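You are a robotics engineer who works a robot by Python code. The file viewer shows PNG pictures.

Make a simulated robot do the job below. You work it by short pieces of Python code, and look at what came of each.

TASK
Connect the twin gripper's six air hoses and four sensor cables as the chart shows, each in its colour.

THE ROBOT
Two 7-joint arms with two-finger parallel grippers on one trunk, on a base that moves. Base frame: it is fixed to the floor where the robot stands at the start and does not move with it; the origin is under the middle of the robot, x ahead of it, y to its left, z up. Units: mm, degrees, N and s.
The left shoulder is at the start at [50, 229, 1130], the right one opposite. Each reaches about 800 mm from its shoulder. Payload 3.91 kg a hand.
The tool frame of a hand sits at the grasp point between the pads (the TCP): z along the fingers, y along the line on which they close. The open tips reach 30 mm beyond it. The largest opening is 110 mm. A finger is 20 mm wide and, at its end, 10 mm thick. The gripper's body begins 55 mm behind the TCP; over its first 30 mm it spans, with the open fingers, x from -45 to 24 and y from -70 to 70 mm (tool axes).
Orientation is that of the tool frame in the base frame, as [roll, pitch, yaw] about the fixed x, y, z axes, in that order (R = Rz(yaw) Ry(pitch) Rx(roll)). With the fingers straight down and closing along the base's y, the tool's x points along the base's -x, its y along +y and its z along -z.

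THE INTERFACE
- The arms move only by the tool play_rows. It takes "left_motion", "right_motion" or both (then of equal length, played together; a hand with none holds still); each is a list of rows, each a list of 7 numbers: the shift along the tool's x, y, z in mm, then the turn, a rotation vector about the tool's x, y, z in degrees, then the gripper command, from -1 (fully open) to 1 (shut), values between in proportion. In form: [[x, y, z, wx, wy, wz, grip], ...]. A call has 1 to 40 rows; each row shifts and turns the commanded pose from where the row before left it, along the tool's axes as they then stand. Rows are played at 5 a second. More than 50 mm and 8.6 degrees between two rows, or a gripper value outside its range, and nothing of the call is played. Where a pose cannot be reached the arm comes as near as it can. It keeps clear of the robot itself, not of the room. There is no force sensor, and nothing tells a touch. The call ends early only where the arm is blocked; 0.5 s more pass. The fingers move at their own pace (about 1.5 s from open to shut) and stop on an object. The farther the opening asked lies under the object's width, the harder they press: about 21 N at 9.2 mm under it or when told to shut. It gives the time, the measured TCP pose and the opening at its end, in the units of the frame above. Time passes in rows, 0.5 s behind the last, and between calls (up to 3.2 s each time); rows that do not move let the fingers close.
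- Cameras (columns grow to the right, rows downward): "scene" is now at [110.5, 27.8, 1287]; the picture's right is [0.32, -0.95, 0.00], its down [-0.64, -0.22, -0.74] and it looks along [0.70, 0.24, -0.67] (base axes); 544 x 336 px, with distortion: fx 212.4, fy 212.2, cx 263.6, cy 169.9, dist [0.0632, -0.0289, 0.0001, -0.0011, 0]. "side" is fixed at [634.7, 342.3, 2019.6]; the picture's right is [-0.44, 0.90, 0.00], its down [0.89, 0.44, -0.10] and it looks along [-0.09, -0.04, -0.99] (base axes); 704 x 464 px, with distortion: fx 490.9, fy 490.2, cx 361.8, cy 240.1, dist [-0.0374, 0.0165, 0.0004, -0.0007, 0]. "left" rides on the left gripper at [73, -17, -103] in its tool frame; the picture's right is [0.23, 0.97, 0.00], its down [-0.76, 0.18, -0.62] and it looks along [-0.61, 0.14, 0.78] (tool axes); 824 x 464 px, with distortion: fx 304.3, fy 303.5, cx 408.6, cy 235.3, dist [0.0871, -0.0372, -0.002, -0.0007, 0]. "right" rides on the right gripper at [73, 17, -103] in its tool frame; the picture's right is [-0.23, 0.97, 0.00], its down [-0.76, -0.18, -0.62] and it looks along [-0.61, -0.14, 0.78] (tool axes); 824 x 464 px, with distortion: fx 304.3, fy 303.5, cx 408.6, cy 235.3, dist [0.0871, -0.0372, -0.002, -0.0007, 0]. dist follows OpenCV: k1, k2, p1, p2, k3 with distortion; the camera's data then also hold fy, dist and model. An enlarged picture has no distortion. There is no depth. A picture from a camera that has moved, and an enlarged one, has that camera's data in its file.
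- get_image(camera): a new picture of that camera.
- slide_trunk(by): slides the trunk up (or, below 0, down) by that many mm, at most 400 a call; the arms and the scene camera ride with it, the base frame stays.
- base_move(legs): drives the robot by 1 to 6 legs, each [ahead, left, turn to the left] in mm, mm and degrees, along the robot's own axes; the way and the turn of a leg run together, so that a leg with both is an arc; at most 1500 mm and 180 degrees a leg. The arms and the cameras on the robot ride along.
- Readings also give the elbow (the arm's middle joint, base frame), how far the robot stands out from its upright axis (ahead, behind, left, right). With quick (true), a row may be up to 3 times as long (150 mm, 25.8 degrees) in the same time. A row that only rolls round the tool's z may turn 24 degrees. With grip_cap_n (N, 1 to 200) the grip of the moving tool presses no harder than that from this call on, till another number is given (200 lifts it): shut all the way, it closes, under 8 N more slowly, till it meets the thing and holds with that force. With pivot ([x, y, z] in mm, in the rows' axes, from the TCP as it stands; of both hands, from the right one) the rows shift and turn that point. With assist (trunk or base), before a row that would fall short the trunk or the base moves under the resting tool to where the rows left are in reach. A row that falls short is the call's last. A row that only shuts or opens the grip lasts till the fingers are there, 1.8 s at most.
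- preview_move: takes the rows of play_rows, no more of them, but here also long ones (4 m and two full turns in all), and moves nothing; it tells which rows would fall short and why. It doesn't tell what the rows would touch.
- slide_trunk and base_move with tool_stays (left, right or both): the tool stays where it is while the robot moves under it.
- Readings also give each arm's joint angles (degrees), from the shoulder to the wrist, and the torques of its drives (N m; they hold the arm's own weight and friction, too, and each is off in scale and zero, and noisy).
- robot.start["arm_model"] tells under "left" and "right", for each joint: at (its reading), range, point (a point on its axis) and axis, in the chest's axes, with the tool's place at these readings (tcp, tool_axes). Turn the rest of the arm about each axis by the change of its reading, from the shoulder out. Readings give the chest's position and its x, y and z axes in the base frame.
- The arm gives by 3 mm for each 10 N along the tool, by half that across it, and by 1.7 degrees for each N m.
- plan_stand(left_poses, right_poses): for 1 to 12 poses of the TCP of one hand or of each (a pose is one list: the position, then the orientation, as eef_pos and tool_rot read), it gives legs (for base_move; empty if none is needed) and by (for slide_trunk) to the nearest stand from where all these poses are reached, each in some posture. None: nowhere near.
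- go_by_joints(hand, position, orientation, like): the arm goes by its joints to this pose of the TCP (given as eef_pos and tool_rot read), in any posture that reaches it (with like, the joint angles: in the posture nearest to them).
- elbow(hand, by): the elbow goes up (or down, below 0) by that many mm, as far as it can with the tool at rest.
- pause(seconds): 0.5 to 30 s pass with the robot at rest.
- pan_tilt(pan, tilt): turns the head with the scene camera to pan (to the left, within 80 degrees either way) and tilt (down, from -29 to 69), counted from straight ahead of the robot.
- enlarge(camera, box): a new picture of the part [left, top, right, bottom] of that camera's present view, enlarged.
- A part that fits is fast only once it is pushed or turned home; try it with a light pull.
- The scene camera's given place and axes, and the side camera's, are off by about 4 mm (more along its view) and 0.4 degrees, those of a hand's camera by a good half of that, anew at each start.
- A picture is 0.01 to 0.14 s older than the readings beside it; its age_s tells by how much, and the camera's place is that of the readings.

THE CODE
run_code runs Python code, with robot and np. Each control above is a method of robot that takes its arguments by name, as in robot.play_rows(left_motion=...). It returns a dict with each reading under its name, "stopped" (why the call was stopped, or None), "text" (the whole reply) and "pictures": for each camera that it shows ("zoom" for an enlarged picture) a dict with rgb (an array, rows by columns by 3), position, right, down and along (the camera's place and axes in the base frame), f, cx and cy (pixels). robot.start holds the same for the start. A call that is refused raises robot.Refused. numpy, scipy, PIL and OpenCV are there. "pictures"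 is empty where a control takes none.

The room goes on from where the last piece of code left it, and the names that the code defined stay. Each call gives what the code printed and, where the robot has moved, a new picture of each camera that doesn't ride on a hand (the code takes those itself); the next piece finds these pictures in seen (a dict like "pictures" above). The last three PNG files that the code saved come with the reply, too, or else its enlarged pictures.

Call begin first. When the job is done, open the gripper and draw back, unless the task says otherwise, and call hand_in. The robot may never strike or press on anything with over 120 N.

Request:
begin()

```text
The code runs in /workdir/runs/start0.
time_s: 0.0
left_eef_pos: [318.6, 267.6, 1113.7]
left_tool_rot: [-180.0, 0.0, -180.0]
left_width: 109.9
left_joint angles: [-14.5, 122.7, 39.4, 123.7, -52.0, 88.8, -131.2]
left_joint torques: [5.57, 6.81, 5.33, -3.55, -0.04, -0.02, -0.04]
left_elbow: [111.7, 483.7, 1300.9]
right_eef_pos: [350.7, -38.9, 1197.9]
right_tool_rot: [179.9, 0.0, 179.9]
right_width: 109.9
right_joint angles: [114.5, 18.7, -70.0, 95.8, -61.7, 113.1, -92.6]
right_joint torques: [7.83, 0.86, 3.59, -1.8, 0.07, 0.02, 0.07]
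right_elbow: [321.5, -310.7, 1262.3]
trunk travel left (down, up): [-350.0, 153.0]
robot x, y, heading: [0.9, -0.8, 0.1]
stands out: [399.0, 295.0, 556.0, 375.0]
chest position: [-0.5, -0.2, 1130.1]
chest axes: [[1.0, 0.0, 0.0], [0.0, 1.0, 0.0], [0.0, 0.0, 1.0]]
head pan, tilt: [18.9, 42.4]
at 0 s; pictures: scene, side
```

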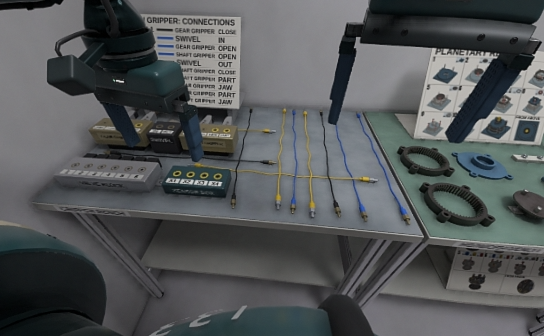

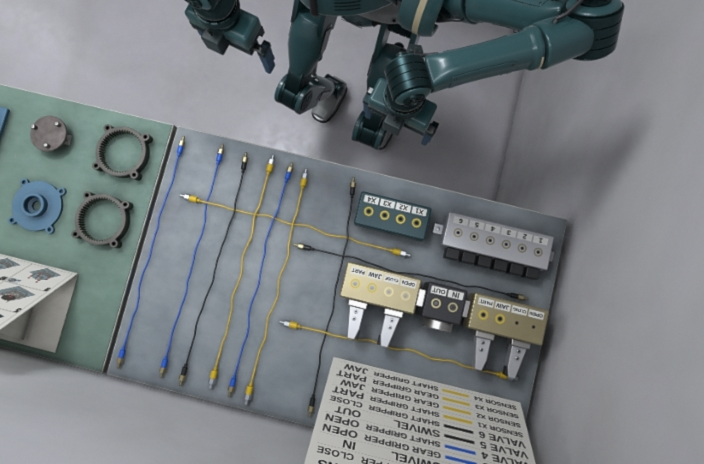

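```python
from PIL import Image
import cv2
print(robot.start.keys())
print({k:v for k,v in robot.start.items() if k not in('pictures','text')})
def save(p,name): Image.fromarray(p['rgb']).save(name)
r=robot.enlarge(camera='side',box=[300,330,560,464]); save(r['pictures']['zoom'],'a.png')
print({k:v for k,v in r['pictures']['zoom'].items() if k!='rgb'}, r['pictures']['zoom']['rgb'].shape)
r=robot.enlarge(camera='side',box=[320,170,580,390]); save(r['pictures']['zoom'],'b.png')
r=robot.enlarge(camera='scene',box=[130,5,260,115]); save(r['pictures']['zoom'],'c.png')
```

```text
dict_keys(['stopped', 'text', 'time_s', 'left_eef_pos', 'left_tool_rot', 'left_width', 'left_joint angles', 'left_joint torques', 'left_elbow', 'right_eef_pos', 'right_tool_rot', 'right_width', 'right_joint angles', 'right_joint torques', 'right_elbow', 'trunk travel left (down, up)', 'robot x, y, heading', 'stands out', 'chest position', 'chest axes', 'head pan, tilt', 'pictures', 'arm_model'])
{'stopped': None, 'time_s': 0.0, 'left_eef_pos': [318.6, 267.6, 1113.7], 'left_tool_rot': [-180.0, 0.0, -180.0], 'left_width': 109.9, 'left_joint angles': [-14.5, 122.7, 39.4, 123.7, -52.0, 88.8, -131.2], 'left_joint torques': [5.57, 6.81, 5.33, -3.55, -0.04, -0.02, -0.04], 'left_elbow': [111.7, 483.7, 1300.9], 'right_eef_pos': [350.7, -38.9, 1197.9], 'right_tool_rot': [179.9, 0.0, 179.9], 'right_width': 109.9, 'right_joint angles': [114.5, 18.7, -70.0, 95.8, -61.7, 113.1, -92.6], 'right_joint torques': [7.83, 0.86, 3.59, -1.8, 0.07, 0.02, 0.07], 'right_elbow': [321.5, -310.7, 1262.3], 'trunk travel left (down, up)': [-350.0, 153.0], 'robot x, y, heading': [0.9, -0.8, 0.1], 'stands out': [399.0, 295.0, 556.0, 375.0], 'chest position': [-0.5, -0.2, 1130.1], 'chest axes': [[1.0, 0.0, 0.0], [0.0, 1.0, 0.0], [0.0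, 0.0, 1.0]], 'head pan, tilt': [18.9, 42.4], 'arm_model': {'left': {'at': [-14.53, 122.69, 39.44, 123.65, -52.02, 88.82, -131.22], 'range': [[-66.0, 170.0], [-23.0, 147.0], [-147.0, 147.0], [2.0, 144.0], [-164.0, 164.0], [-115.0, 115.0], [-172.0, 172.0]], 'point': [[50.0, 164.6, 0.0], [50.0, 229.0, 0.0], [62.6, 307.3, 48.6], [109.6, 483.0, 168.6], [184.9, 421.1, 178.9], [319.3, 267.7, 174.8], [319.3, 267.6, 119.8]], 'axis': [[0.0, -1.0, 0.0], [0.968, 0.0, -0.2509], [-0.1355, -0.8416, -0.5229], [0.4519, 0.4172, -0.7885], [-0.6589, 0.752, 0.0202], [0.7521, 0.6591, -0.0008], [0.0004, 0.0008, 1.0]], 'slides': [False, False, False, False, False, False, False], 'tcp': [319.3, 267.5, -15.2], 'tool_axes': [[-1.0, -0.0002, 0.0004], [-0.0002, 1.0, -0.0008], [-0.0004, -0.0008, -1.0]]}, 'right': {'at': [114.52, 18.69, -69.99, 95.84, -61.73, 113.13, -92.65], 'range': [[-66.0, 170.0], [-23.0, 147.0], [-147.0, 147.0], [2.0, 144.0], [-164.0, 164.0], [-115.0, 115.0], [-172.0, 172.0]], 'point': [[50.0, -164.6, 0.0], [50.0, -229.0, 0.0], [130.1, -258.8, 36.6], [319.8, -310.5, 130.6], [341.4, -227.0, 177.2], [350.3, -39.7, 257.5], [350.3, -39.6, 202.5]], 'axis': [[0.0, -1.0, 0.0], [0.4151, 0.0, -0.9098], [0.8618, -0.3204, 0.3932], [-0.4898, -0.3242, 0.8093], [0.0435, 0.9181, 0.3941], [-0.9989, 0.0475, -0.0003], [0.0003, 0.0013, -1.0]], 'slides': [False, False, False, False, False, False, False], 'tcp': [350.3, -39.4, 67.5], 'tool_axes': [[-1.0, 0.0013, -0.0003], [0.0013, 1.0, 0.0013], [0.0003, 0.0013, -1.0]]}}}
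{'position': array([ 634.7,  342.3, 2019.6]), 'right': array([-0.4449,  0.8956,  0.    ]), 'down': array([ 0.8911,  0.4427, -0.0998]), 'along': array([-0.0894, -0.0444, -0.995 ]), 'f': 1314.4, 'cx': 166.4, 'cy': -194.2, 'age_s': 0.097} (461, 704, 3)
at 0 s; pictures: a.png, b.png, c.png
```

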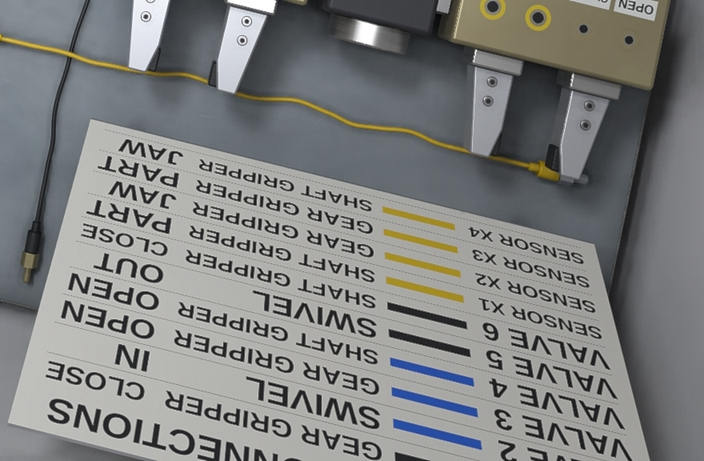

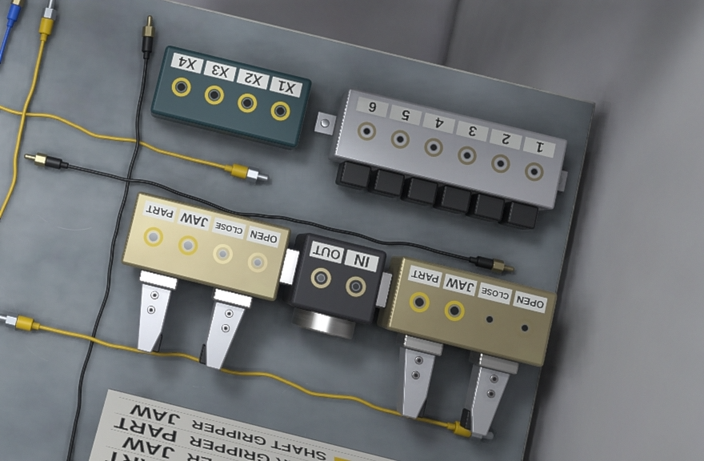

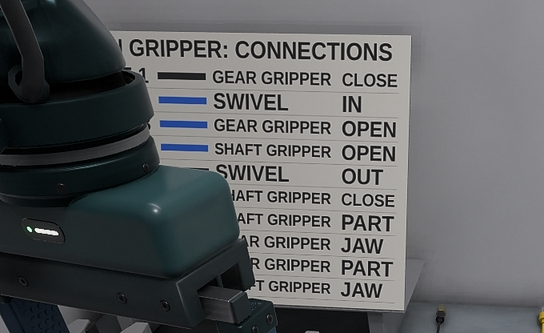

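```python
r=robot.get_image(camera='left'); save(r['pictures']['left'],'a.png');print({k:v for k,v in r['pictures']['left'].items() if k!='rgb'})
r=robot.get_image(camera='right'); save(r['pictures']['right'],'b.png')
r=robot.enlarge(camera='side',box=[90,110,430,430]); save(r['pictures']['zoom'],'c.png')
print(r['text'])
```

```text
{'position': array([ 246.1,  250.9, 1217.6]), 'right': array([-2.267e-01,  9.740e-01, -4.000e-04]), 'down': array([0.7625, 0.1777, 0.6222]), 'along': array([ 0.606 ,  0.1408, -0.7829]), 'f': 304.3, 'cx': 408.6, 'cy': 235.3, 'fy': 303.5, 'dist': array([ 0.0871, -0.0372, -0.002 , -0.0007,  0.    ]), 'model': 'radial', 'age_s': 0.021}
1.42 times; it has an f, cx and cy of its own
at 0 s; pictures: a.png, b.png, c.png
```

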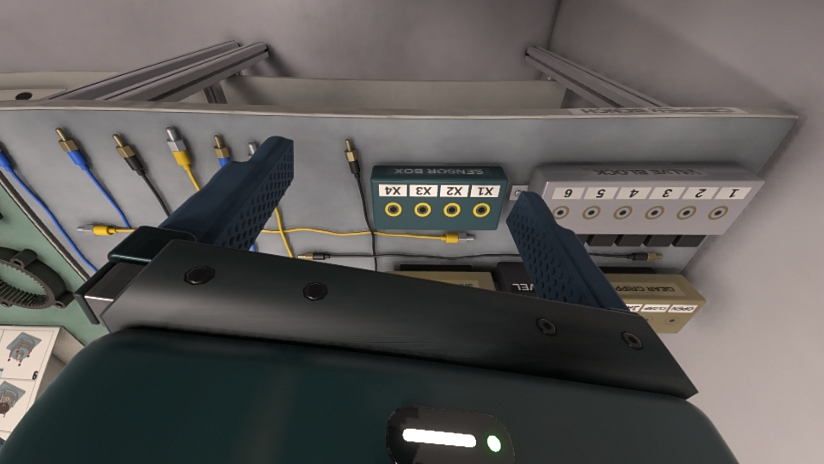

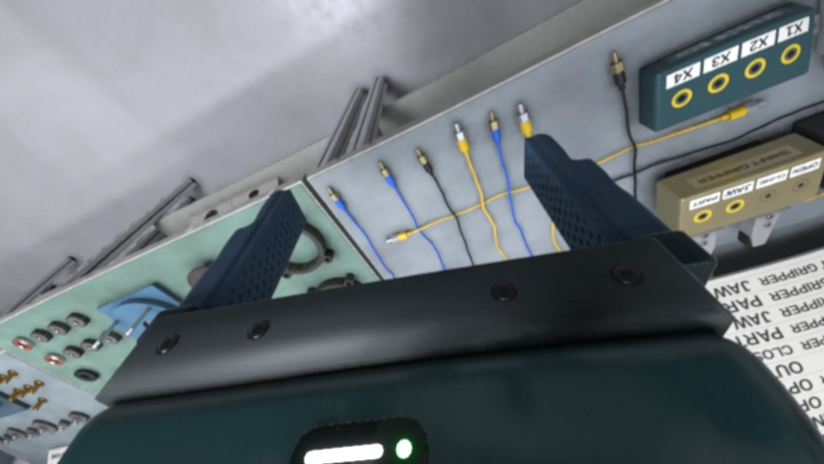

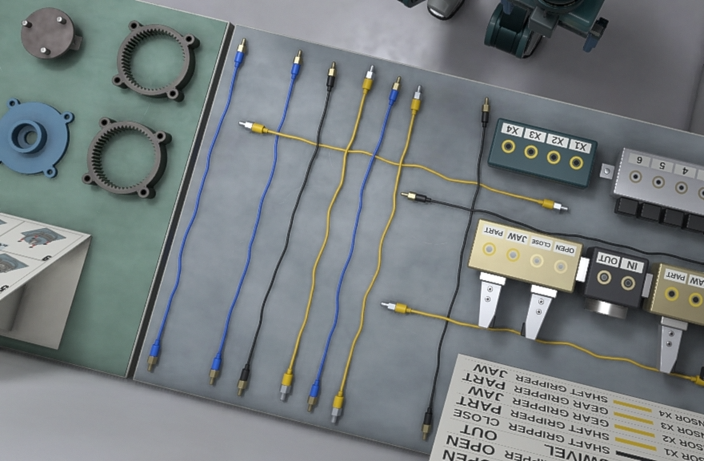

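```python
from scipy.spatial.transform import Rotation as Rot
np.set_printoptions(precision=2,suppress=True,linewidth=150)
def Kof(p): return np.array([[p['f'],0,p['cx']],[0,p.get('fy',p['f']),p['cy']],[0,0,1.]])
def Dof(p): return np.array(p['dist'],float) if 'dist' in p and p['dist'] is not None else np.zeros(5)
def Rof(p):
    R=np.array([p['right'],p['down'],p['along']],float).T
    u,s,vt=np.linalg.svd(R); return u@vt
def ray(p,uv):
    n=cv2.undistortPointsIter(np.array([[uv]],float),Kof(p),Dof(p),None,None,(3,50,1e-8))[0,0]
    d=Rof(p)@np.array([n[0],n[1],1.]); return np.array(p['position'],float),d/np.linalg.norm(d)
def onz(p,uv,z):
    o,d=ray(p,uv); return o+d*(z-o[2])/d[2]
def proj(p,X):
    X=np.atleast_2d(np.array(X,float)); c=(X-np.array(p['position']))@Rof(p)
    return cv2.projectPoints(c,np.zeros(3),np.zeros(3),Kof(p),Dof(p))[0][:,0].squeeze()
def tri(obs):
    A=np.zeros((3,3));b=np.zeros(3);rs=[ray(p,uv) for p,uv in obs]
    for o,d in rs:
        M=np.eye(3)-np.outer(d,d);A+=M;b+=M@o
    X=np.linalg.solve(A,b)
    return X,[float(np.linalg.norm(np.cross(X-o,d))) for o,d in rs]
def img(c): return robot.get_image(camera=c)['pictures'][c]
def zoom(c,box): return robot.enlarge(camera=c,box=[int(b) for b in box])['pictures']['zoom']
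L0=img('left');R0=img('right');S0=img('side');C0=img('scene')
print({k:v for k,v in S0.items() if k!='rgb'})
for nm,a,b,c in [('X4',(393.5,209.5),(682,98),(369.5,211.5)),('X1',(481.5,210),(790,53),(415.5,222.5))]:
    print(nm,tri([(L0,a),(R0,b),(S0,c)]))
print('V1',tri([(L0,(719,212)),(S0,(536,252))]))
print('V6',tri([(L0,(561,213)),(S0,(458,233))]))
print('black tip',tri([(L0,(348,140)),(R0,(614,52)),(S0,(353.5,177))]))
print('blue2 tip',tri([(L0,(57,128)),(R0,(380,161)),(S0,(222.5,145))]))
print('corner',tri([(L0,(800,116)),(S0,(571,220))]))
print('PART',tri([(R0,(703,215)),(S0,(358,282))]))
```

```text
{'position': array([ 634.7,  342.3, 2019.6]), 'right': array([-0.44,  0.9 ,  0.  ]), 'down': array([ 0.89,  0.44, -0.1 ]), 'along': array([-0.09, -0.04, -0.99]), 'f': 490.9, 'cx': 361.8, 'cy': 240.1, 'fy': 490.2, 'dist': array([-0.04,  0.02,  0.  , -0.  ,  0.  ]), 'model': 'radial', 'age_s': 0.097}
X4 (array([464.11, 280.02, 888.67]), [1.4456427768114102, 0.8009750121214968, 2.1688220254763038])
X1 (array([438.48, 388.46, 890.19]), [2.9216080489428777, 1.4866699499701528, 3.9656891942931596])
V1 (array([376.81, 666.22, 896.  ]), [3.234975776529794, 3.2349757765299034])
V6 (array([418.6 , 485.43, 895.16]), [2.145732696778699, 2.1457326967788717])
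black tip (array([400.69, 208.2 , 855.17]), [3.419084305199372, 0.9044710568222951, 4.184802524683628])
blue2 tip (array([ 470.58, -116.16,  849.84]), [1.17250319559727, 3.590009575900008, 3.8665228015665436])
corner (array([259.6 , 723.64, 842.85]), [1.6928889789853492, 1.6928889789853494])
PART (array([624.6 , 327.15, 930.  ]), [0.716855931068981, 0.7168559310689981])
at 0 s; pictures: none, as the robot has not moved
```

```python
import time
save(zoom('left',[130,110,370,245]),'a.png')
save(zoom('left',[430,160,670,295]),'b.png')
save(zoom('side',[230,140,347,217]),'c.png')
print(robot.pause(seconds=0.5)['text'])
```

```text
time_s: 0.5
left_eef_pos: [318.5, 267.6, 1113.7]
left_tool_rot: [-180.0, 0.0, -180.0]
left_width: 109.9
left_joint angles: [-14.5, 122.7, 39.4, 123.7, -52.0, 88.8, -131.2]
left_joint torques: [5.56, 7.02, 5.26, -3.57, -0.04, -0.04, -0.02]
left_elbow: [111.7, 483.7, 1300.9]
right_eef_pos: [350.8, -38.9, 1197.9]
right_tool_rot: [179.9, 0.0, 179.9]
right_width: 109.9
right_joint angles: [114.5, 18.7, -70.0, 95.8, -61.7, 113.1, -92.7]
right_joint torques: [7.82, 0.86, 3.7, -1.75, 0.06, 0.05, 0.08]
right_elbow: [320.1, -308.8, 1261.4]
trunk travel left (down, up): [-350.0, 153.0]
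robot x, y, heading: [0.9, -0.8, 0.1]
stands out: [399.0, 295.0, 556.0, 375.0]
chest position: [-0.5, -0.2, 1130.1]
chest axes: [[1.0, 0.0, 0.0], [0.0, 1.0, 0.0], [0.0, 0.0, 1.0]]
head pan, tilt: [18.9, 42.4]
at 1 s; pictures: scene, side, a.png, b.png, c.png
```

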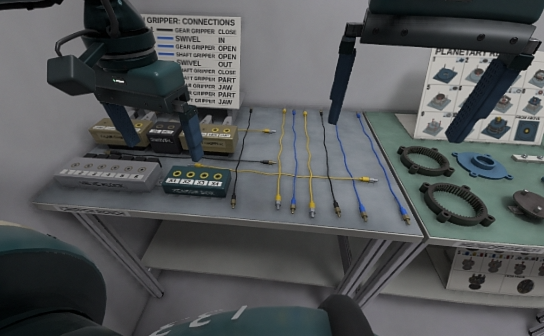

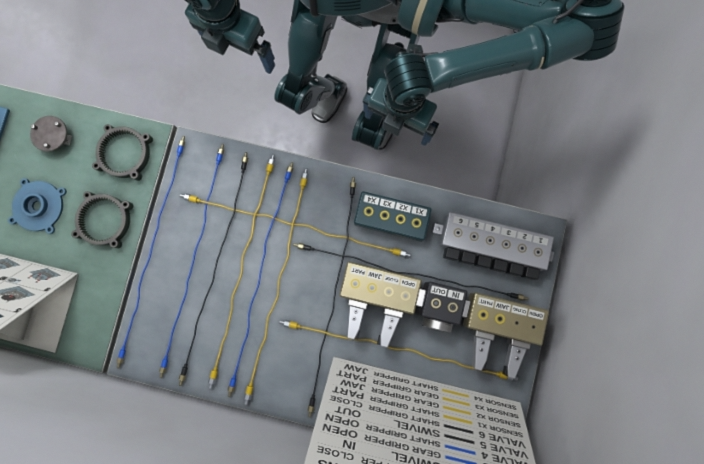

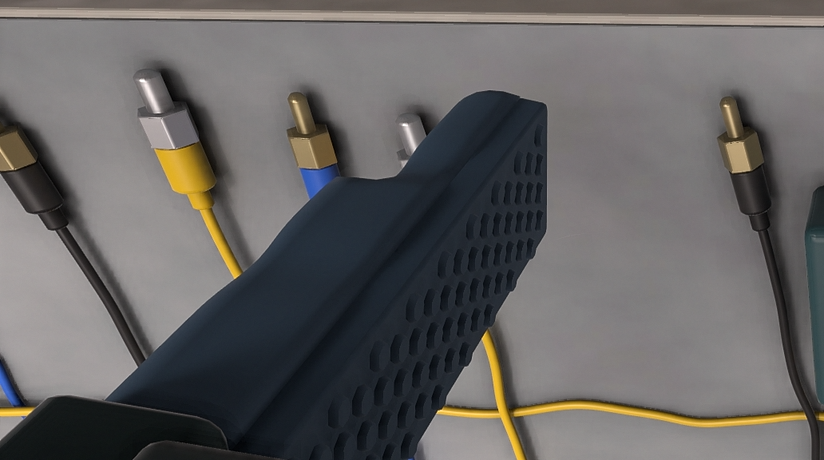

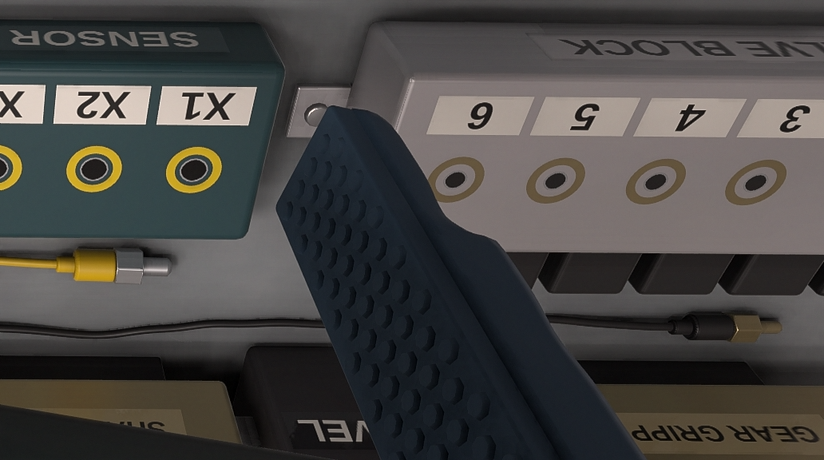

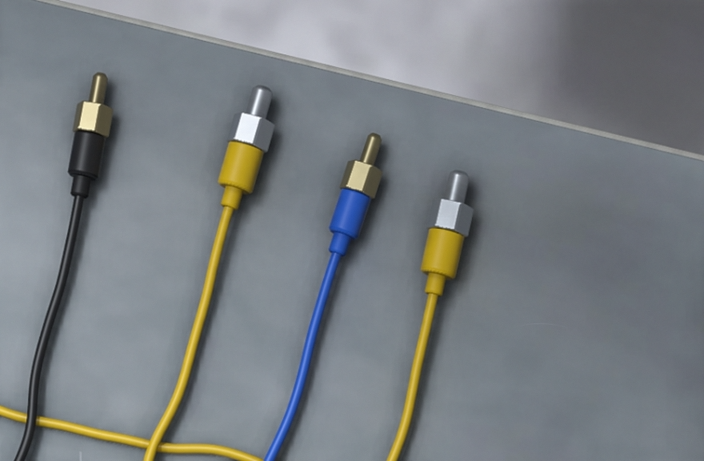

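```python
TH=np.radians(13.3)
RB=np.array([[np.cos(TH),-np.sin(TH),0],[np.sin(TH),np.cos(TH),0],[0,0,1]])
def toB(X): return np.array(X,float)@RB
def frB(X): return np.array(X,float)@RB.T
r=robot.pan_tilt(pan=65,tilt=35); C1=img('scene'); save(C1,'a.png')
r=robot.pan_tilt(pan=35,tilt=5); C2=img('scene'); save(C2,'b.png')
r=robot.pan_tilt(pan=18.9,tilt=42.4)
save(zoom('side',[440,0,704,400]),'c.png')
for uv in [(497,200),(520,60),(510,130)]: print(toB(onz(S0,uv,0)))
for uv in [(571,220),(527,420),(176,126),(107,376)]: print(toB(onz(S0,uv,845)))
```

```text
[206.23 653.78   0.  ]
[-421.63  630.79    0.  ]
[-103.29  648.4     0.  ]
[418.18 644.81 845.  ]
[906.23 632.92 845.  ]
[ 408.84 -352.6   845.  ]
[1032.89 -352.45  845.  ]
at 5 s; pictures: scene, side, a.png, b.png, c.png
```

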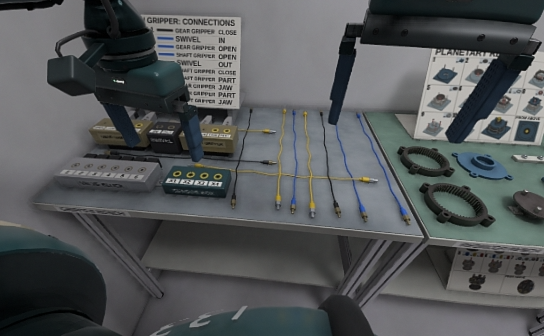

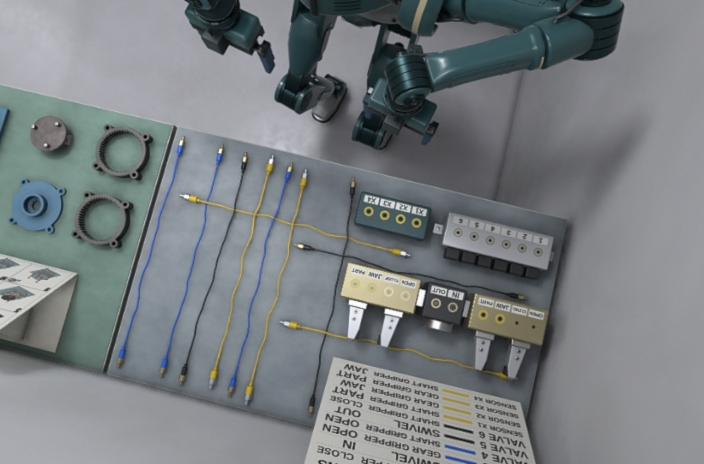

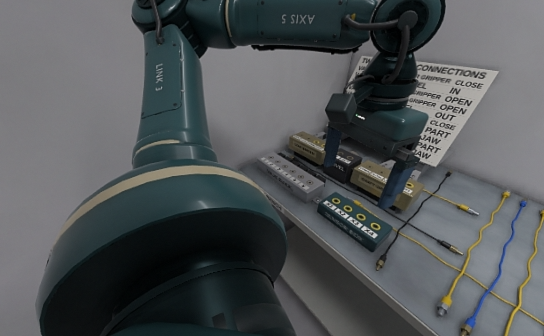

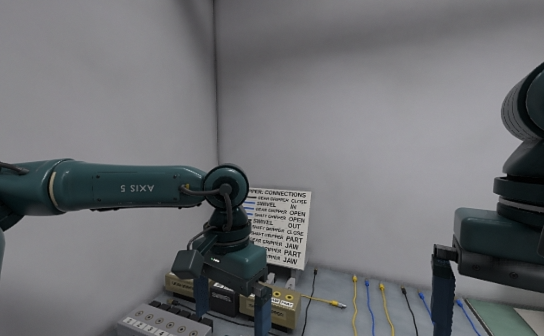

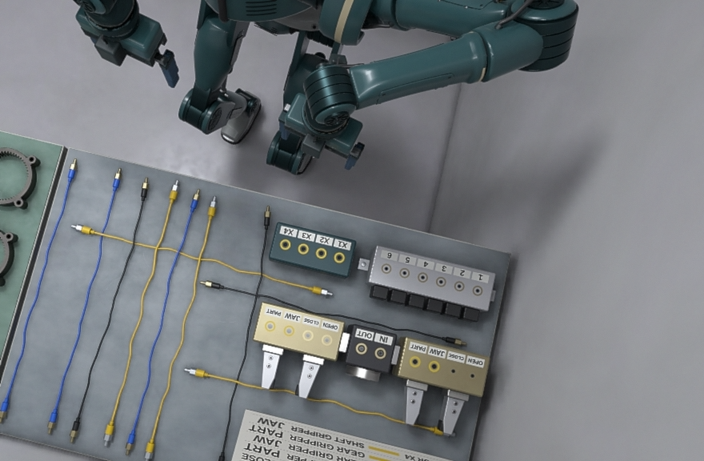

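```python
ST={}
def upd(r):
    for k,v in r.items():
        if k not in ('pictures',): ST[k]=v
    if r.get('stopped'): print('STOPPED:',r['stopped'])
    return r
upd(robot.pause(seconds=0.5))
def pose(h='left'):
    return np.array(ST[h+'_eef_pos'],float),Rot.from_euler('xyz',ST[h+'_tool_rot'],degrees=True).as_matrix()
def rpy(R): return Rot.from_matrix(R).as_euler('xyz',degrees=True)
AM=robot.start['arm_model']
def fk(h,q,full=False):
    m=AM[h];R=np.eye(3);t=np.zeros(3);pts=[];axs=[]
    for i in range(7):
        a=np.array(m['axis'][i]);a=a/np.linalg.norm(a);p=np.array(m['point'][i])
        pts.append(R@p+t);axs.append(R@a)
        Ri=Rot.from_rotvec(a*np.radians(q[i]-m['at'][i])).as_matrix()
        t=t+R@(p-Ri@p);R=R@Ri
    P=R@np.array(m['tcp'])+t;Rt=R@np.array(m['tool_axes']).T
    return (P,Rt,np.array(pts),np.array(axs)) if full else (P,Rt)
def ik(h,P,R,q0,it=150,cen=0.0):
    q=np.array(q0,float);rg=np.array(AM[h]['range'])
    for k in range(it):
        p,Rt,pts,axs=fk(h,q,True)
        e=np.r_[(P-p)/200,Rot.from_matrix(R@Rt.T).as_rotvec()]
        if np.linalg.norm(e)<1e-3: break
        J=np.vstack([np.cross(axs,p-pts).T/200,axs.T])
        dq=J.T@np.linalg.solve(J@J.T+1e-3*np.eye(6),e)
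        dq=np.degrees(dq);m=np.abs(dq).max()
        if m>15:dq*=15/m
        q=np.clip(q+dq,rg[:,0]+3,rg[:,1]-3)
    return q,np.linalg.norm(e)
def chest(): return np.array(ST['chest position']),np.array(ST['chest axes']).T
CMD={}
GRIP={'left':-1.,'right':-1.}
def mkrows(P0,R0,wps,g,step=40,astep=8):
    rows=[];P,R=P0.copy(),R0.copy()
    for (P1,R1) in wps:
        P1=np.array(P1,float)
        rv=Rot.from_matrix(R.T@R1).as_rotvec()
        n=max(1,int(np.ceil(max(np.linalg.norm(P1-P)/step,np.degrees(np.linalg.norm(rv))/astep))))
        dP=(P1-P)/n;dR=Rot.from_rotvec(rv/n).as_matrix()
        for i in range(n):
            rows.append([float(x) for x in np.r_[R.T@dP,np.degrees(rv/n),g]]);P=P+dP;R=R@dR
    return rows
def play(h,rows,**kw):
    for i in range(0,len(rows),40):
        r=upd(robot.play_rows(**{h+'_motion':rows[i:i+40]},**kw))
        if r.get('stopped'): return r
    return r
def err(h,P,R):
    p,Rr=pose(h);return P-p,np.degrees(Rot.from_matrix(R@Rr.T).as_rotvec())
def move(wps,h='left',g=None,step=40,astep=8,quiet=False,**kw):
    if isinstance(wps,tuple): wps=[wps]
    if g is not None: GRIP[h]=g
    P0,R0=pose(h)
    r=play(h,mkrows(P0,R0,wps,GRIP[h],step,astep),**kw)
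    e=err(h,np.array(wps[-1][0],float),wps[-1][1])
    if not quiet: print(h,'at B',toB(pose(h)[0]),'err',e[0],e[1],'w',ST[h+'_width'],'q',np.round(ST[h+'_joint angles']),'elb',toB(ST[h+'_elbow']).round())
    return r
def prev(wps,h='left'):
    if isinstance(wps,tuple): wps=[wps]
    P0,R0=pose(h)
    rows=mkrows(P0,R0,wps,GRIP[h],step=1e4,astep=170)
    print(robot.preview_move(**{h+'_motion':rows})['text'])
def Rtool(az,el,up):
    """fingers point at azimuth az (bench frame, deg), el below horizontal; up: camera on upper/forward side"""
    az=np.radians(az);el=np.radians(el)
    hdir=np.array([np.cos(az),np.sin(az),0]);Z=np.array([0,0,1.])
    z=hdir*np.cos(el)-Z*np.sin(el);x=hdir*np.sin(el)+Z*np.cos(el)
    if not up:x=-x
    return RB@np.array([x,np.cross(z,x),z]).T
c,Rc=chest();P,R=fk('left',ST['left_joint angles']);print(Rc@P+c,pose()[0],rpy(R))
# posture study
rng=np.random.default_rng(0)
def sols(h,P,R,cB,head=0,n=25):
    Rc=RB@Rot.from_euler('z',head,degrees=True).as_matrix();c=frB(cB);rg=np.array(AM[h]['range']);out=[]
    for k in range(n):
        q,e=ik(h,Rc.T@(P-c),Rc.T@R,rng.uniform(rg[:,0],rg[:,1]),it=60)
        if e<2e-3: out.append((q,toB(Rc@fk(h,q,True)[2][3]+c)))
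    return out
for nm,PB,R in [('V1',(500,562,930),Rtool(20,50,False)),('GO',(665,570,970),Rtool(20,50,False)),('X4',(495,166,930),Rtool(0,50,False)),('far',(940,0,875),Rtool(0,40,True)),('near',(490,0,875),Rtool(180,45,True))]:
    print(nm)
    for q,el in sols('left',frB(PB),R,(60,50,1180),n=12): print('  ',q.round(),el.round())
```

```text
[ 318.57  267.23 1114.73] [ 318.6  267.6 1113.7] [-179.96   -0.05 -179.99]
V1
   [ 123.   13.  140.  111.  -47.  -40. -132.] [ 369.  361. 1330.]
   [  -1.   37.   26.  111. -148.   81. -169.] [122. 473. 938.]
   [  57.   93.  -79.  111. -132.   42. -120.] [ 113.  590. 1183.]
   [ 72.  93. -92. 111.  48. -43.  59.] [ 112.  590. 1179.]
GO
   [107.   2. 129.  74. 104.  36. 106.] [ 409.  305. 1259.]
   [ 39.  38.  -1.  74.  27. -76.  10.] [ 278.  471. 1002.]
X4
   [ 36.  32. -55. 128.  14. -98.  62.] [278. 429. 966.]
far
near
   [  73.  -19.  -96.   17.  113. -110.   38.] [ 383.  159. 1093.]
   [  75.  -20. -111.   16.  128. -108.   37.] [ 384.  157. 1099.]
at 5 s; pictures: scene, side
```

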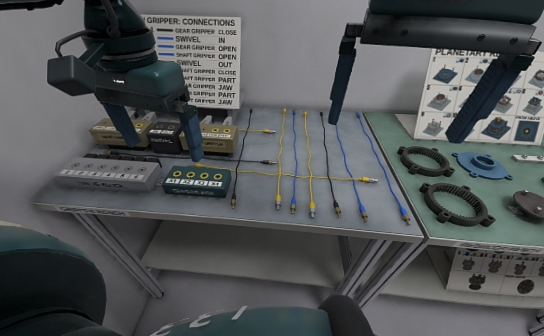

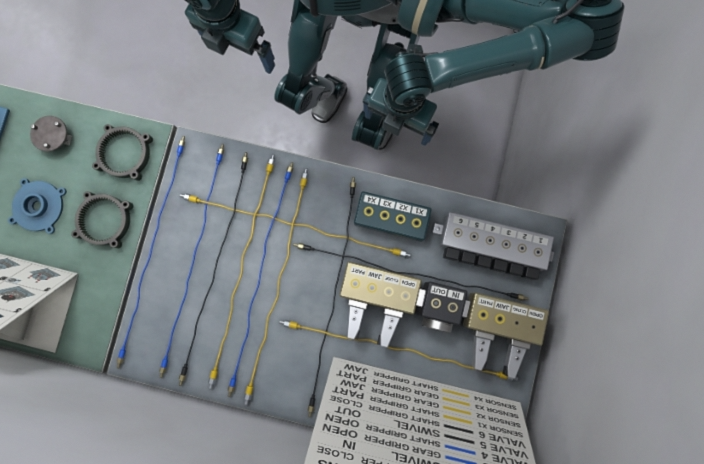

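```python
P,R=pose('right')
prev((np.array([230,-400,1150.]),R),'right')
r=move((np.array([230,-400,1150.]),R),'right')
print(r['text'])
```

```text
right hand would fall short: row 1 (row 1: joint 1, 6 at its end (1 is at the shoulder); short by 77.0 mm and 0.0 degrees; another posture of the arm reaches the last pose; with assist the robot looks for a place from which the rows are in reach)
right at B [ 172.62 -379.08 1158.3 ] err [-25.2 -70.8  -8.3] [-0.   0.  -0.1] w 109.9 q [ 170.   77. -126.  125.  -51.  115. -129.] elb [ -45. -530. 1209.]
time_s: 7.8
left_eef_pos: [318.5, 267.8, 1114.0]
left_tool_rot: [-179.9, 0.0, -180.0]
left_width: 109.9
left_joint angles: [-14.4, 122.8, 39.6, 123.4, -51.8, 89.0, -131.3]
left_joint torques: [5.68, 7.15, 5.5, -3.39, -0.11, -0.08, -0.03]
left_elbow: [108.6, 484.6, 1298.2]
right_eef_pos: [255.2, -329.2, 1158.3]
right_tool_rot: [179.9, 0.0, -180.0]
right_width: 109.9
right_joint angles: [170.1, 77.2, -126.2, 124.8, -51.3, 115.2, -128.7]
right_joint torques: [1.66, -5.6, 2.96, -2.31, 0.01, 0.13, 0.13]
right_elbow: [78.2, -526.5, 1209.4]
right hand out of reach, approached as far as the arm can: row 9 (row 9: joint 1, 6 at its end (1 is at the shoulder); short by 37.0 mm and 0.0 degrees)
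right joints allow a turn about the tool's z of: [300.0, -40.0]
trunk travel left (down, up): [-350.0, 153.0]
robot x, y, heading: [0.9, -0.8, 0.1]
stands out: [367.0, 295.0, 556.0, 595.0]
chest position: [-0.3, -0.7, 1128.9]
chest axes: [[1.0, 0.0, 0.0002], [0.0, 1.0, -0.0001], [-0.0002, 0.0001, 1.0]]
head pan, tilt: [18.9, 42.3]
at 8 s; pictures: scene, side
```

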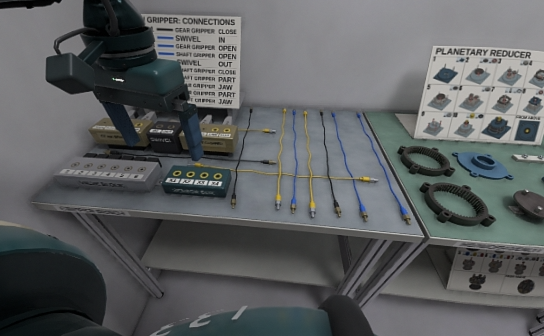

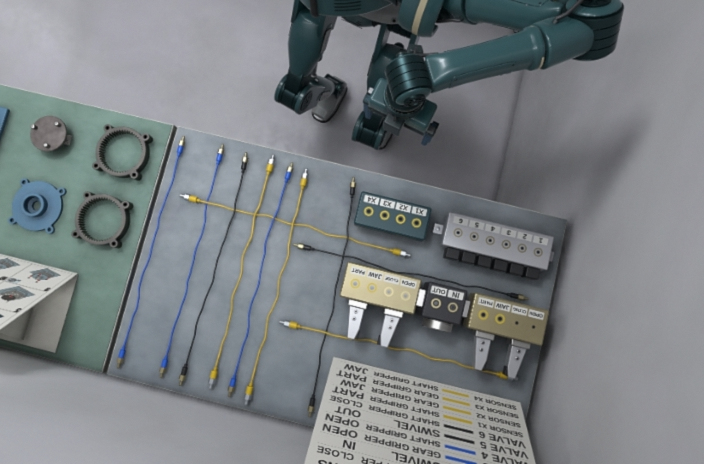

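```python
def base():
    x,y,h=ST['robot x, y, heading'];b=toB([x,y,0]);return np.array([b[0],b[1],h-13.3])
def gobase(v,u,hd=0,**kw):
    b=base();a=np.radians(b[2]);d=np.array([v-b[0],u-b[1]])
    dl=np.array([np.cos(a)*d[0]+np.sin(a)*d[1],-np.sin(a)*d[0]+np.cos(a)*d[1]])
    legs=[[float(dl[0]),float(dl[1]),0]]
    if abs(hd-b[2])>1.5: legs.append([0,0,float(hd-b[2])])
    r=upd(robot.base_move(legs=legs,**kw));print('base',base(),'hand',toB(pose()[0]));return r
r=gobase(60,-10,0);print(r['text'])
L1=img('left');save(L1,'a.png')
```

```text
base [59.9 -8.3 -0.1] hand [ 379.6   258.71 1115.4 ]
time_s: 9.7
left_eef_pos: [309.9, 339.1, 1115.4]
left_tool_rot: [-180.0, 0.1, -166.7]
left_width: 109.9
left_joint angles: [-14.4, 122.7, 39.5, 123.5, -51.8, 89.0, -131.3]
left_joint torques: [5.04, 7.29, 5.37, -3.85, -0.03, 0.03, -0.04]
left_elbow: [56.7, 500.2, 1297.3]
right_eef_pos: [383.5, -257.5, 1159.6]
right_tool_rot: [179.9, 0.0, -166.7]
right_width: 109.9
right_joint angles: [170.0, 77.2, -126.0, 124.9, -51.2, 115.2, -128.6]
right_joint torques: [2.46, -5.66, 2.78, -2.43, 0.05, 0.02, 0.09]
right_elbow: [257.1, -489.7, 1210.3]
trunk travel left (down, up): [-349.0, 154.0]
robot x, y, heading: [60.2, 5.7, 13.2]
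stands out: [367.0, 295.0, 556.0, 595.0]
chest position: [60.3, 4.6, 1127.5]
chest axes: [[0.973, 0.2308, 0.0003], [-0.2308, 0.973, 0.0002], [-0.0002, -0.0002, 1.0]]
head pan, tilt: [18.9, 42.3]
at 10 s; pictures: scene, side, a.png
```

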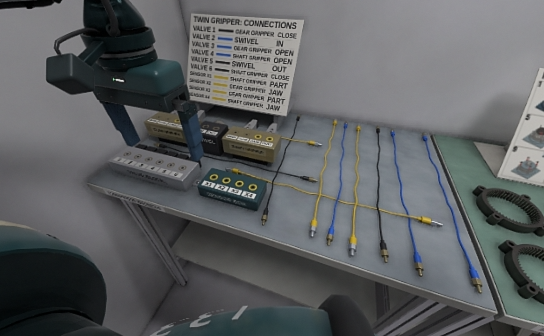

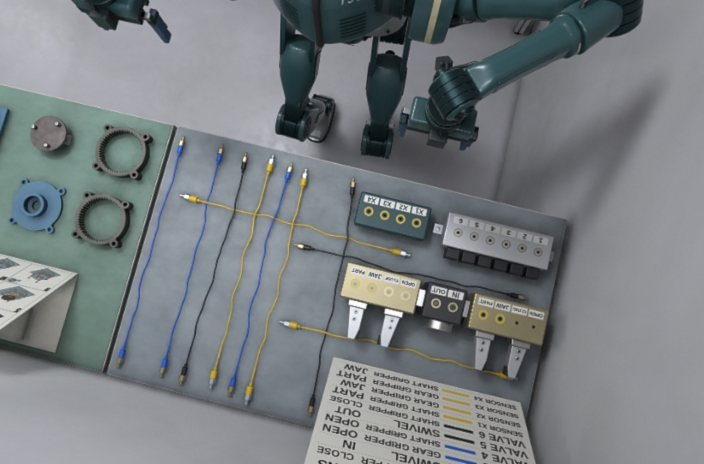

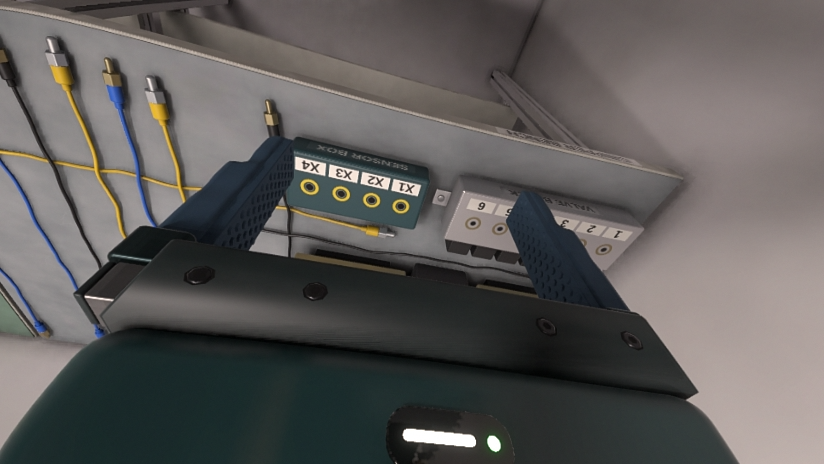

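```python
save(zoom('scene',[175,5,320,120]),'a.png')
def mv(PB,R,**kw): return move((frB(PB),R),**kw)
def snap(c='left'):
    r=robot.get_image(camera=c);p=r['pictures'][c];p['tool']=pose();return p
Rd=Rtool(0,90,False)
mv((600,300,1060),Rd);L2=snap();save(L2,'b.png')
mv((740,300,1070),Rd);L3=snap();save(L3,'c.png')
```

```text
left at B [ 599.23  300.2  1059.1 ] err [ 0.79 -0.02  0.9 ] [ 0.14 -0.17 -0.2 ] w 109.9 q [ -51.  143.   45.   74.  -56.   82. -158.] elb [ 317.  397. 1278.]
left at B [ 651.    301.42 1062.4 ] err [86.94 19.09  7.6 ] [ 0.02 -0.1  -0.2 ] w 109.9 q [ -66.  147.   66.   55.  -68.   93. -162.] elb [ 361.  377. 1230.]
at 12 s; pictures: scene, side, a.png, b.png, c.png
```

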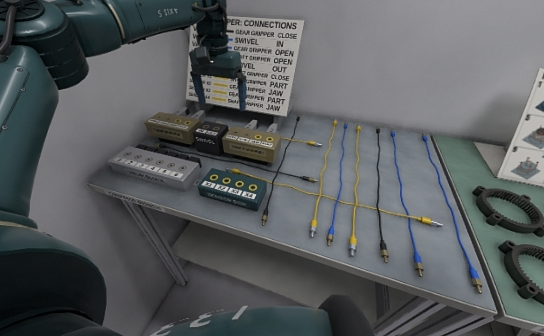

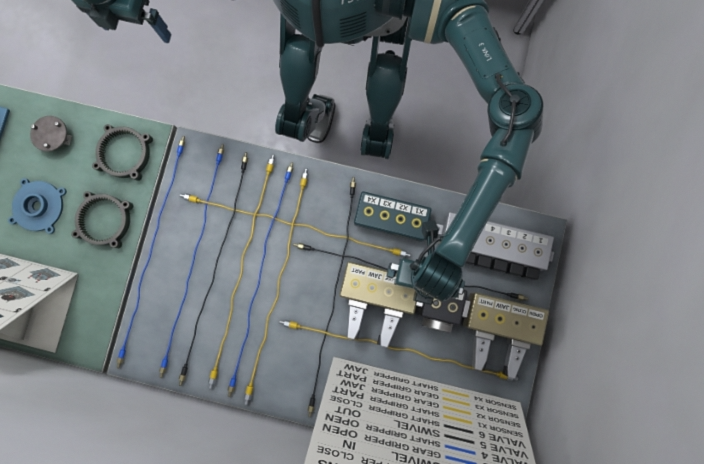

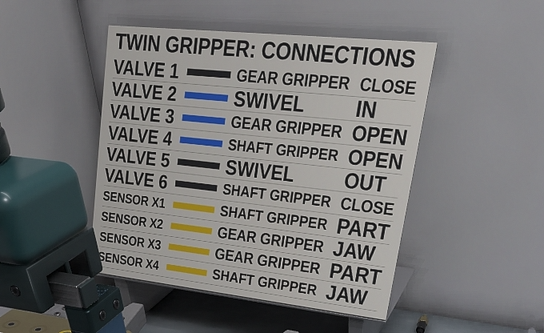

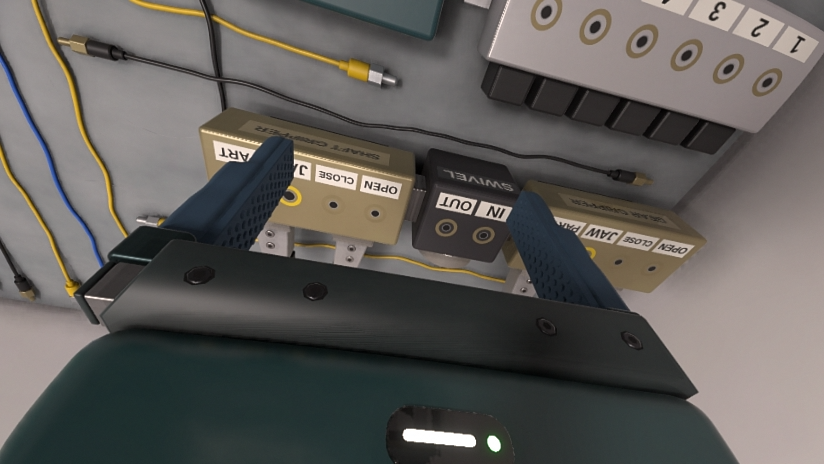

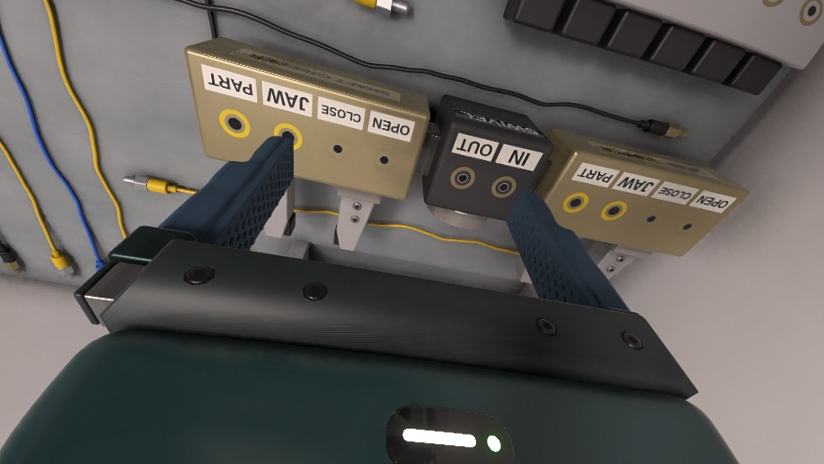

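```python
def fkb(h,q,cB,head=0):
    Rc=RB@Rot.from_euler('z',head,degrees=True).as_matrix();c=frB(cB);p,R,pts,ax=fk(h,q,True)
    return toB(Rc@p+c),Rc@R,toB(pts@Rc.T+c)
def family(PB,R,cB,h='left',n=60,head=0):
    out=sols(h,frB(PB),R,cB,head,n=n);res=[]
    for q,el in out:
        if q[1]<100 and q[2]<60: res.append((el[2],q,el))
    res.sort(key=lambda x:x[0]);last=None
    for z,q,el in res:
        if last is None or z-last>25: print('   ',q.round(),el.round());last=z
for nm,PB,R,cB in [('V1',(500,562,930),Rtool(20,50,False),(60,-8,1130)),('GO',(665,570,970),Rtool(20,50,False),(60,-8,1130)),('X4',(495,166,930),Rtool(0,50,False),(60,-8,1130)),('far',(920,0,875),Rtool(0,40,True),(170,-229,1100)),('right',(620,30,875),Rtool(-90,45,True),(60,-8,1130)),('near',(490,0,875),Rtool(180,45,True),(150,-8,1130))]:
    print(nm);family(PB,R,cB)
```

```text
V1
    [ 23.  22.  43. 103.  17. -98. -20.] [234. 352. 877.]
    [  43.    6.   59.  103.   -8. -100.  -46.] [328. 273. 915.]
    [  -2.   51.   29.  103. -135.   79. -169.] [121. 468. 942.]
    [ -8.  57.  28. 103.  49. -74.  16.] [106. 486. 968.]
    [ -32.   74.   34.  103. -121.   58. -151.] [  85.  523. 1060.]
    [-63.  81.  57. 103.  63. -50.  35.] [  86.  530. 1106.]
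    [ 58.  98. -72. 103.  66. -42.  40.] [  93.  531. 1147.]
GO
    [ 59.  17.  40.  65. -11. -82. -27.] [369. 323. 992.]
    [  52.   54.  -22.   65. -134.   70. -169.] [ 269.  467. 1027.]
    [  61.   62.  -46.   65. -122.   62. -162.] [ 256.  487. 1066.]
    [  75.   66.  -69.   65. -112.   56. -159.] [ 252.  496. 1099.]
    [ 88.  67. -90.  65.  75. -51.  24.] [ 251.  498. 1125.]
    [ 112.   63. -129.   65.  -89.   40. -155.] [ 258.  490. 1176.]
X4
    [  13.   -6.  -10.  134.  -10. -108.    4.] [196. 188. 833.]
    [  23.   25.  -27.  134.   13. -107.   38.] [237. 342. 874.]
    [  28.   32.  -33.  134. -161.  104. -133.] [249. 376. 900.]
    [ 41.  44. -49. 134.  28. -98.  62.] [273. 426. 963.]
    [ 52.  49. -61. 134.  33. -93.  70.] [ 285.  445. 1005.]
    [  62.   52.  -72.  134. -145.   89. -104.] [ 294.  454. 1038.]
    [  93.   52. -105.  134. -139.   77.  -89.] [ 314.  455. 1134.]
    [ 113.   46. -128.  134. -137.   67.  -77.] [ 325.  431. 1209.]
far
    [ 55.  -9.  18.  53. -12. -55. 169.] [482. -41. 939.]
    [ 62. -19.  45.  53. -28. -51. 154.] [488. -88. 971.]
    [  69.   24.  -65.   53.   39.  -46. -145.] [ 494.  109. 1003.]
    [  77.   26.  -84.   53. -132.   41.   43.] [ 501.  117. 1037.]
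    [  88.   25. -109.   53.   61.  -33. -127.] [ 509.  113. 1081.]
    [  96.   20. -131.   53.   72.  -24. -119.] [ 516.   93. 1119.]
right
    [  44.    3.  -15.   68. -123.   95.  -66.] [340. 230. 921.]
    [ 51.  16. -39.  68.  79. -81. 120.] [355. 294. 953.]
    [ 60.  23. -59.  68. -84.  69. -59.] [368. 328. 994.]
    [ 76.  27. -89.  68. -59.  55. -65.] [ 386.  346. 1062.]
    [  93.   23. -120.   68.  -25.   44.  -81.] [ 401.  329. 1134.]
    [ 102.   16. -140.   68.    4.   41.  -97.] [ 408.  295. 1177.]
near
    [  62.   11.  -73.   80.  -76.  112. -106.] [476. 261. 992.]
    [  69.   12.  -83.   80.  -68.  105. -108.] [ 488.  268. 1023.]
    [  75.   13.  -91.   80.  118. -100.   69.] [ 496.  269. 1051.]
    [  82.   12. -101.   80.  126.  -94.   66.] [ 504.  265. 1083.]
    [  90.    9. -113.   80.  -44.   87. -120.] [ 509.  253. 1123.]
    [  98.    5. -125.   80.  -33.   82. -127.] [ 509.  233. 1161.]
    [ 103.    1. -133.   80.  -24.   79. -133.] [ 505.  211. 1187.]
at 12 s; pictures: none, as the robot has not moved
```

```python
def q_for(PB,R,q0,h='left'):
    c,Rc=chest();return ik(h,Rc.T@(frB(PB)-c),Rc.T@R,q0)
def gj(PB,R,like,h='left'):
    r=upd(robot.go_by_joints(hand=h,position=[float(x) for x in frB(PB)],orientation=[float(x) for x in rpy(R)],like=[float(x) for x in like]))
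    print('gj at',toB(pose(h)[0]),np.round(ST[h+'_joint angles']),toB(ST[h+'_elbow']).round());return r
mv((520,260,1100),Rtool(0,80,False))
q,e=q_for((560,260,1080),Rtool(0,60,False),[80,55,-85,100,-110,70,-120]);print(q,e)
r=gj((560,260,1080),Rtool(0,60,False),q);print(r['text'])
```

```text
left at B [ 519.23  259.1  1098.1 ] err [0.54 1.05 1.9 ] [0.05 0.22 0.02] w 109.9 q [ -47.  127.   63.  103.  -71.   86. -135.] elb [ 262.  459. 1259.]
[  97.78   60.19  -77.64  112.06 -102.73   87.51 -129.11] 0.000183562161974612
gj at [ 559.69  260.74 1080.4 ] [  95.   60.  -75.  112. -104.   88. -130.] [ 282.  478. 1154.]
time_s: 18.8
left_eef_pos: [484.7, 382.5, 1080.4]
left_tool_rot: [179.9, 30.1, -166.8]
left_width: 109.9
left_joint angles: [95.4, 59.9, -75.0, 111.9, -103.6, 88.5, -129.5]
left_joint torques: [9.6, 0.41, 7.24, -0.64, -0.49, -0.42, -0.04]
left_elbow: [164.3, 530.2, 1153.6]
right_eef_pos: [383.8, -257.1, 1159.7]
right_tool_rot: [179.9, 0.0, -166.7]
right_width: 109.9
right_joint angles: [169.7, 77.6, -126.0, 125.4, -51.6, 115.1, -128.5]
right_joint torques: [1.67, -5.58, 2.56, -2.27, 0.04, 0.0, 0.1]
right_elbow: [258.6, -489.1, 1211.7]
trunk travel left (down, up): [-349.0, 154.0]
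robot x, y, heading: [60.2, 5.7, 13.3]
stands out: [524.0, 295.0, 555.0, 595.0]
chest position: [60.7, 4.4, 1133.1]
chest axes: [[0.9729, 0.2311, 0.0], [-0.2311, 0.9729, 0.0], [0.0, 0.0, 1.0]]
head pan, tilt: [18.9, 42.3]
at 19 s; pictures: scene, side
```

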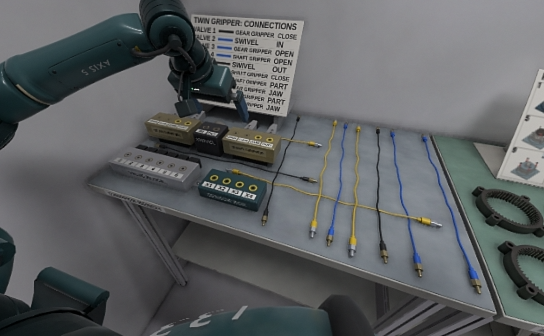

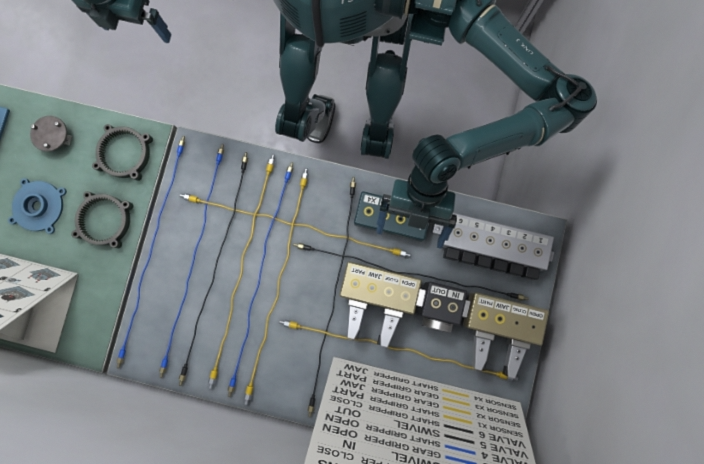

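```python
CORR={'left':np.zeros(6),'side':np.zeros(6),'scene':np.zeros(6),'right':np.zeros(6)}
def fix(p,c=None):
    c=CORR[p['cam']] if c is None else c
    R=Rof(p['raw']);R2=R@Rot.from_rotvec(np.radians(c[3:])).as_matrix()
    q=dict(p);q['position']=np.array(p['raw']['position'])+R@c[:3];q['right'],q['down'],q['along']=R2.T
    return q
def wrap(p,c):
    p=dict(p);p['cam']=c;p['raw']={k:np.array(p[k],float) for k in('position','right','down','along')};p['tool']=pose();return fix(p)
def img(c): return wrap(robot.get_image(camera=c)['pictures'][c],c)
SIZE={'left':(824,464),'right':(824,464),'side':(704,464),'scene':(544,336)}
def zoom(c,box): return wrap(robot.enlarge(camera=c,box=[int(b) for b in box])['pictures']['zoom'],c)
def zat(p,XB,k=6):
    c=p['cam'];W,H=SIZE[c];uv=proj(p,frB(XB));w,h=int(np.ceil(W/k)),int(np.ceil(H/k))
    l=int(np.clip(uv[0]-w/2,0,W-w));t=int(np.clip(uv[1]-h/2,0,H-h))
    return zoom(c,[l,t,l+w,t+h])
def ortho(p,cB,hu,hv=None,res=0.2):
    """top view, up=+v, left=+u"""
    hv=hu if hv is None else hv
    us=cB[1]-np.arange(-hu,hu+1e-6,res);vs=cB[0]-np.arange(-hv,hv+1e-6,res)
    U,V=np.meshgrid(us,vs);X=frB(np.stack([V,U,np.full_like(U,cB[2])],-1).reshape(-1,3))
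    c=(X-p['position'])@Rof(p);x=c[:,0]/c[:,2];y=c[:,1]/c[:,2];k1,k2,p1,p2,k3=Dof(p);r2=x*x+y*y
    s=1+k1*r2+k2*r2**2+k3*r2**3;xd=x*s+2*p1*x*y+p2*(r2+2*x*x);yd=y*s+p1*(r2+2*y*y)+2*p2*x*y
    K=Kof(p);mx=(K[0,0]*xd+K[0,2]);my=(K[1,1]*yd+K[1,2]);bad=(c[:,2]<=0)|(r2>3)
    mx[bad]=-1;my[bad]=-1
    return cv2.remap(p['rgb'],mx.reshape(U.shape).astype('f4'),my.reshape(U.shape).astype('f4'),cv2.INTER_CUBIC)
def sv(a,n): Image.fromarray(np.ascontiguousarray(a)).save(n)
S=img('side')
PORT={}
for i,n in enumerate(['X4','X3','X2','X1']):
    PORT[n]=toB(onz(S0,np.array([369.5,211.5])+i/3*np.array([46,11.]),889))
for i in range(6): PORT['V%d'%(6-i)]=toB(onz(S0,np.array([458,233])+i/5*np.array([78,19.]),895))
Zs=zoom('side',[320,170,580,390])
for n,uv in dict(SP=(153,237),SJ=(188,245),SC=(223,254),SO=(257,262),OUT=(320,278),IN=(355,286),GP=(419,302),GJ=(454,310),GC=(489,319),GO=(525,328)).items():
    PORT[n]=toB(onz(Zs,uv,930))
for n,uv in dict(X4=(181,87),X3=(214,95),X2=(247,103),X1=(280,111)).items(): PORT[n]=toB(onz(Zs,uv,889))
for n,uv in dict(V6=(367,131),V5=(400,139),V4=(433,147),V3=(467,155),V2=(500,163),V1=(534,171)).items(): PORT[n]=toB(onz(Zs,uv,895))
for n in PORT: print(n,PORT[n])
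mv((690,330,1040),Rtool(0,70,False));L=img('left');save(L,'a.png')
t=[]
for n in ['SJ','SO','OUT','GJ']:
    t.append(np.vstack([ortho(zat(L,PORT[n]),PORT[n],18,res=0.15)]))
sv(np.hstack(t),'b.png')
```

```text
X4 [516.69 161.51 889.  ]
X3 [517.12 199.65 889.  ]
X2 [517.56 237.74 889.  ]
X1 [518.   275.77 889.  ]
V6 [518.89 374.48 895.  ]
V5 [519.32 412.1  895.  ]
V4 [519.76 449.65 895.  ]
V3 [519.94 488.23 895.  ]
V2 [520.37 525.66 895.  ]
V1 [520.54 564.12 895.  ]
SP [687.69 169.84 930.  ]
SJ [687.49 208.14 930.  ]
SC [688.33 246.62 930.  ]
SO [688.38 283.75 930.  ]
OUT [689.67 352.68 930.  ]
IN [689.47 390.68 930.  ]
GP [690.52 460.31 930.  ]
GJ [690.33 498.14 930.  ]
GC [691.16 536.12 930.  ]
GO [691.74 575.06 930.  ]
left at B [ 689.03  332.3  1040.9 ] err [ 1.48 -2.02 -0.9 ] [ 0.11 -0.08  0.13] w 109.9 q [  93.   44.  -77.   65. -101.   86. -159.] elb [ 350.  420. 1149.]
at 20 s; pictures: scene, side, a.png, b.png
```

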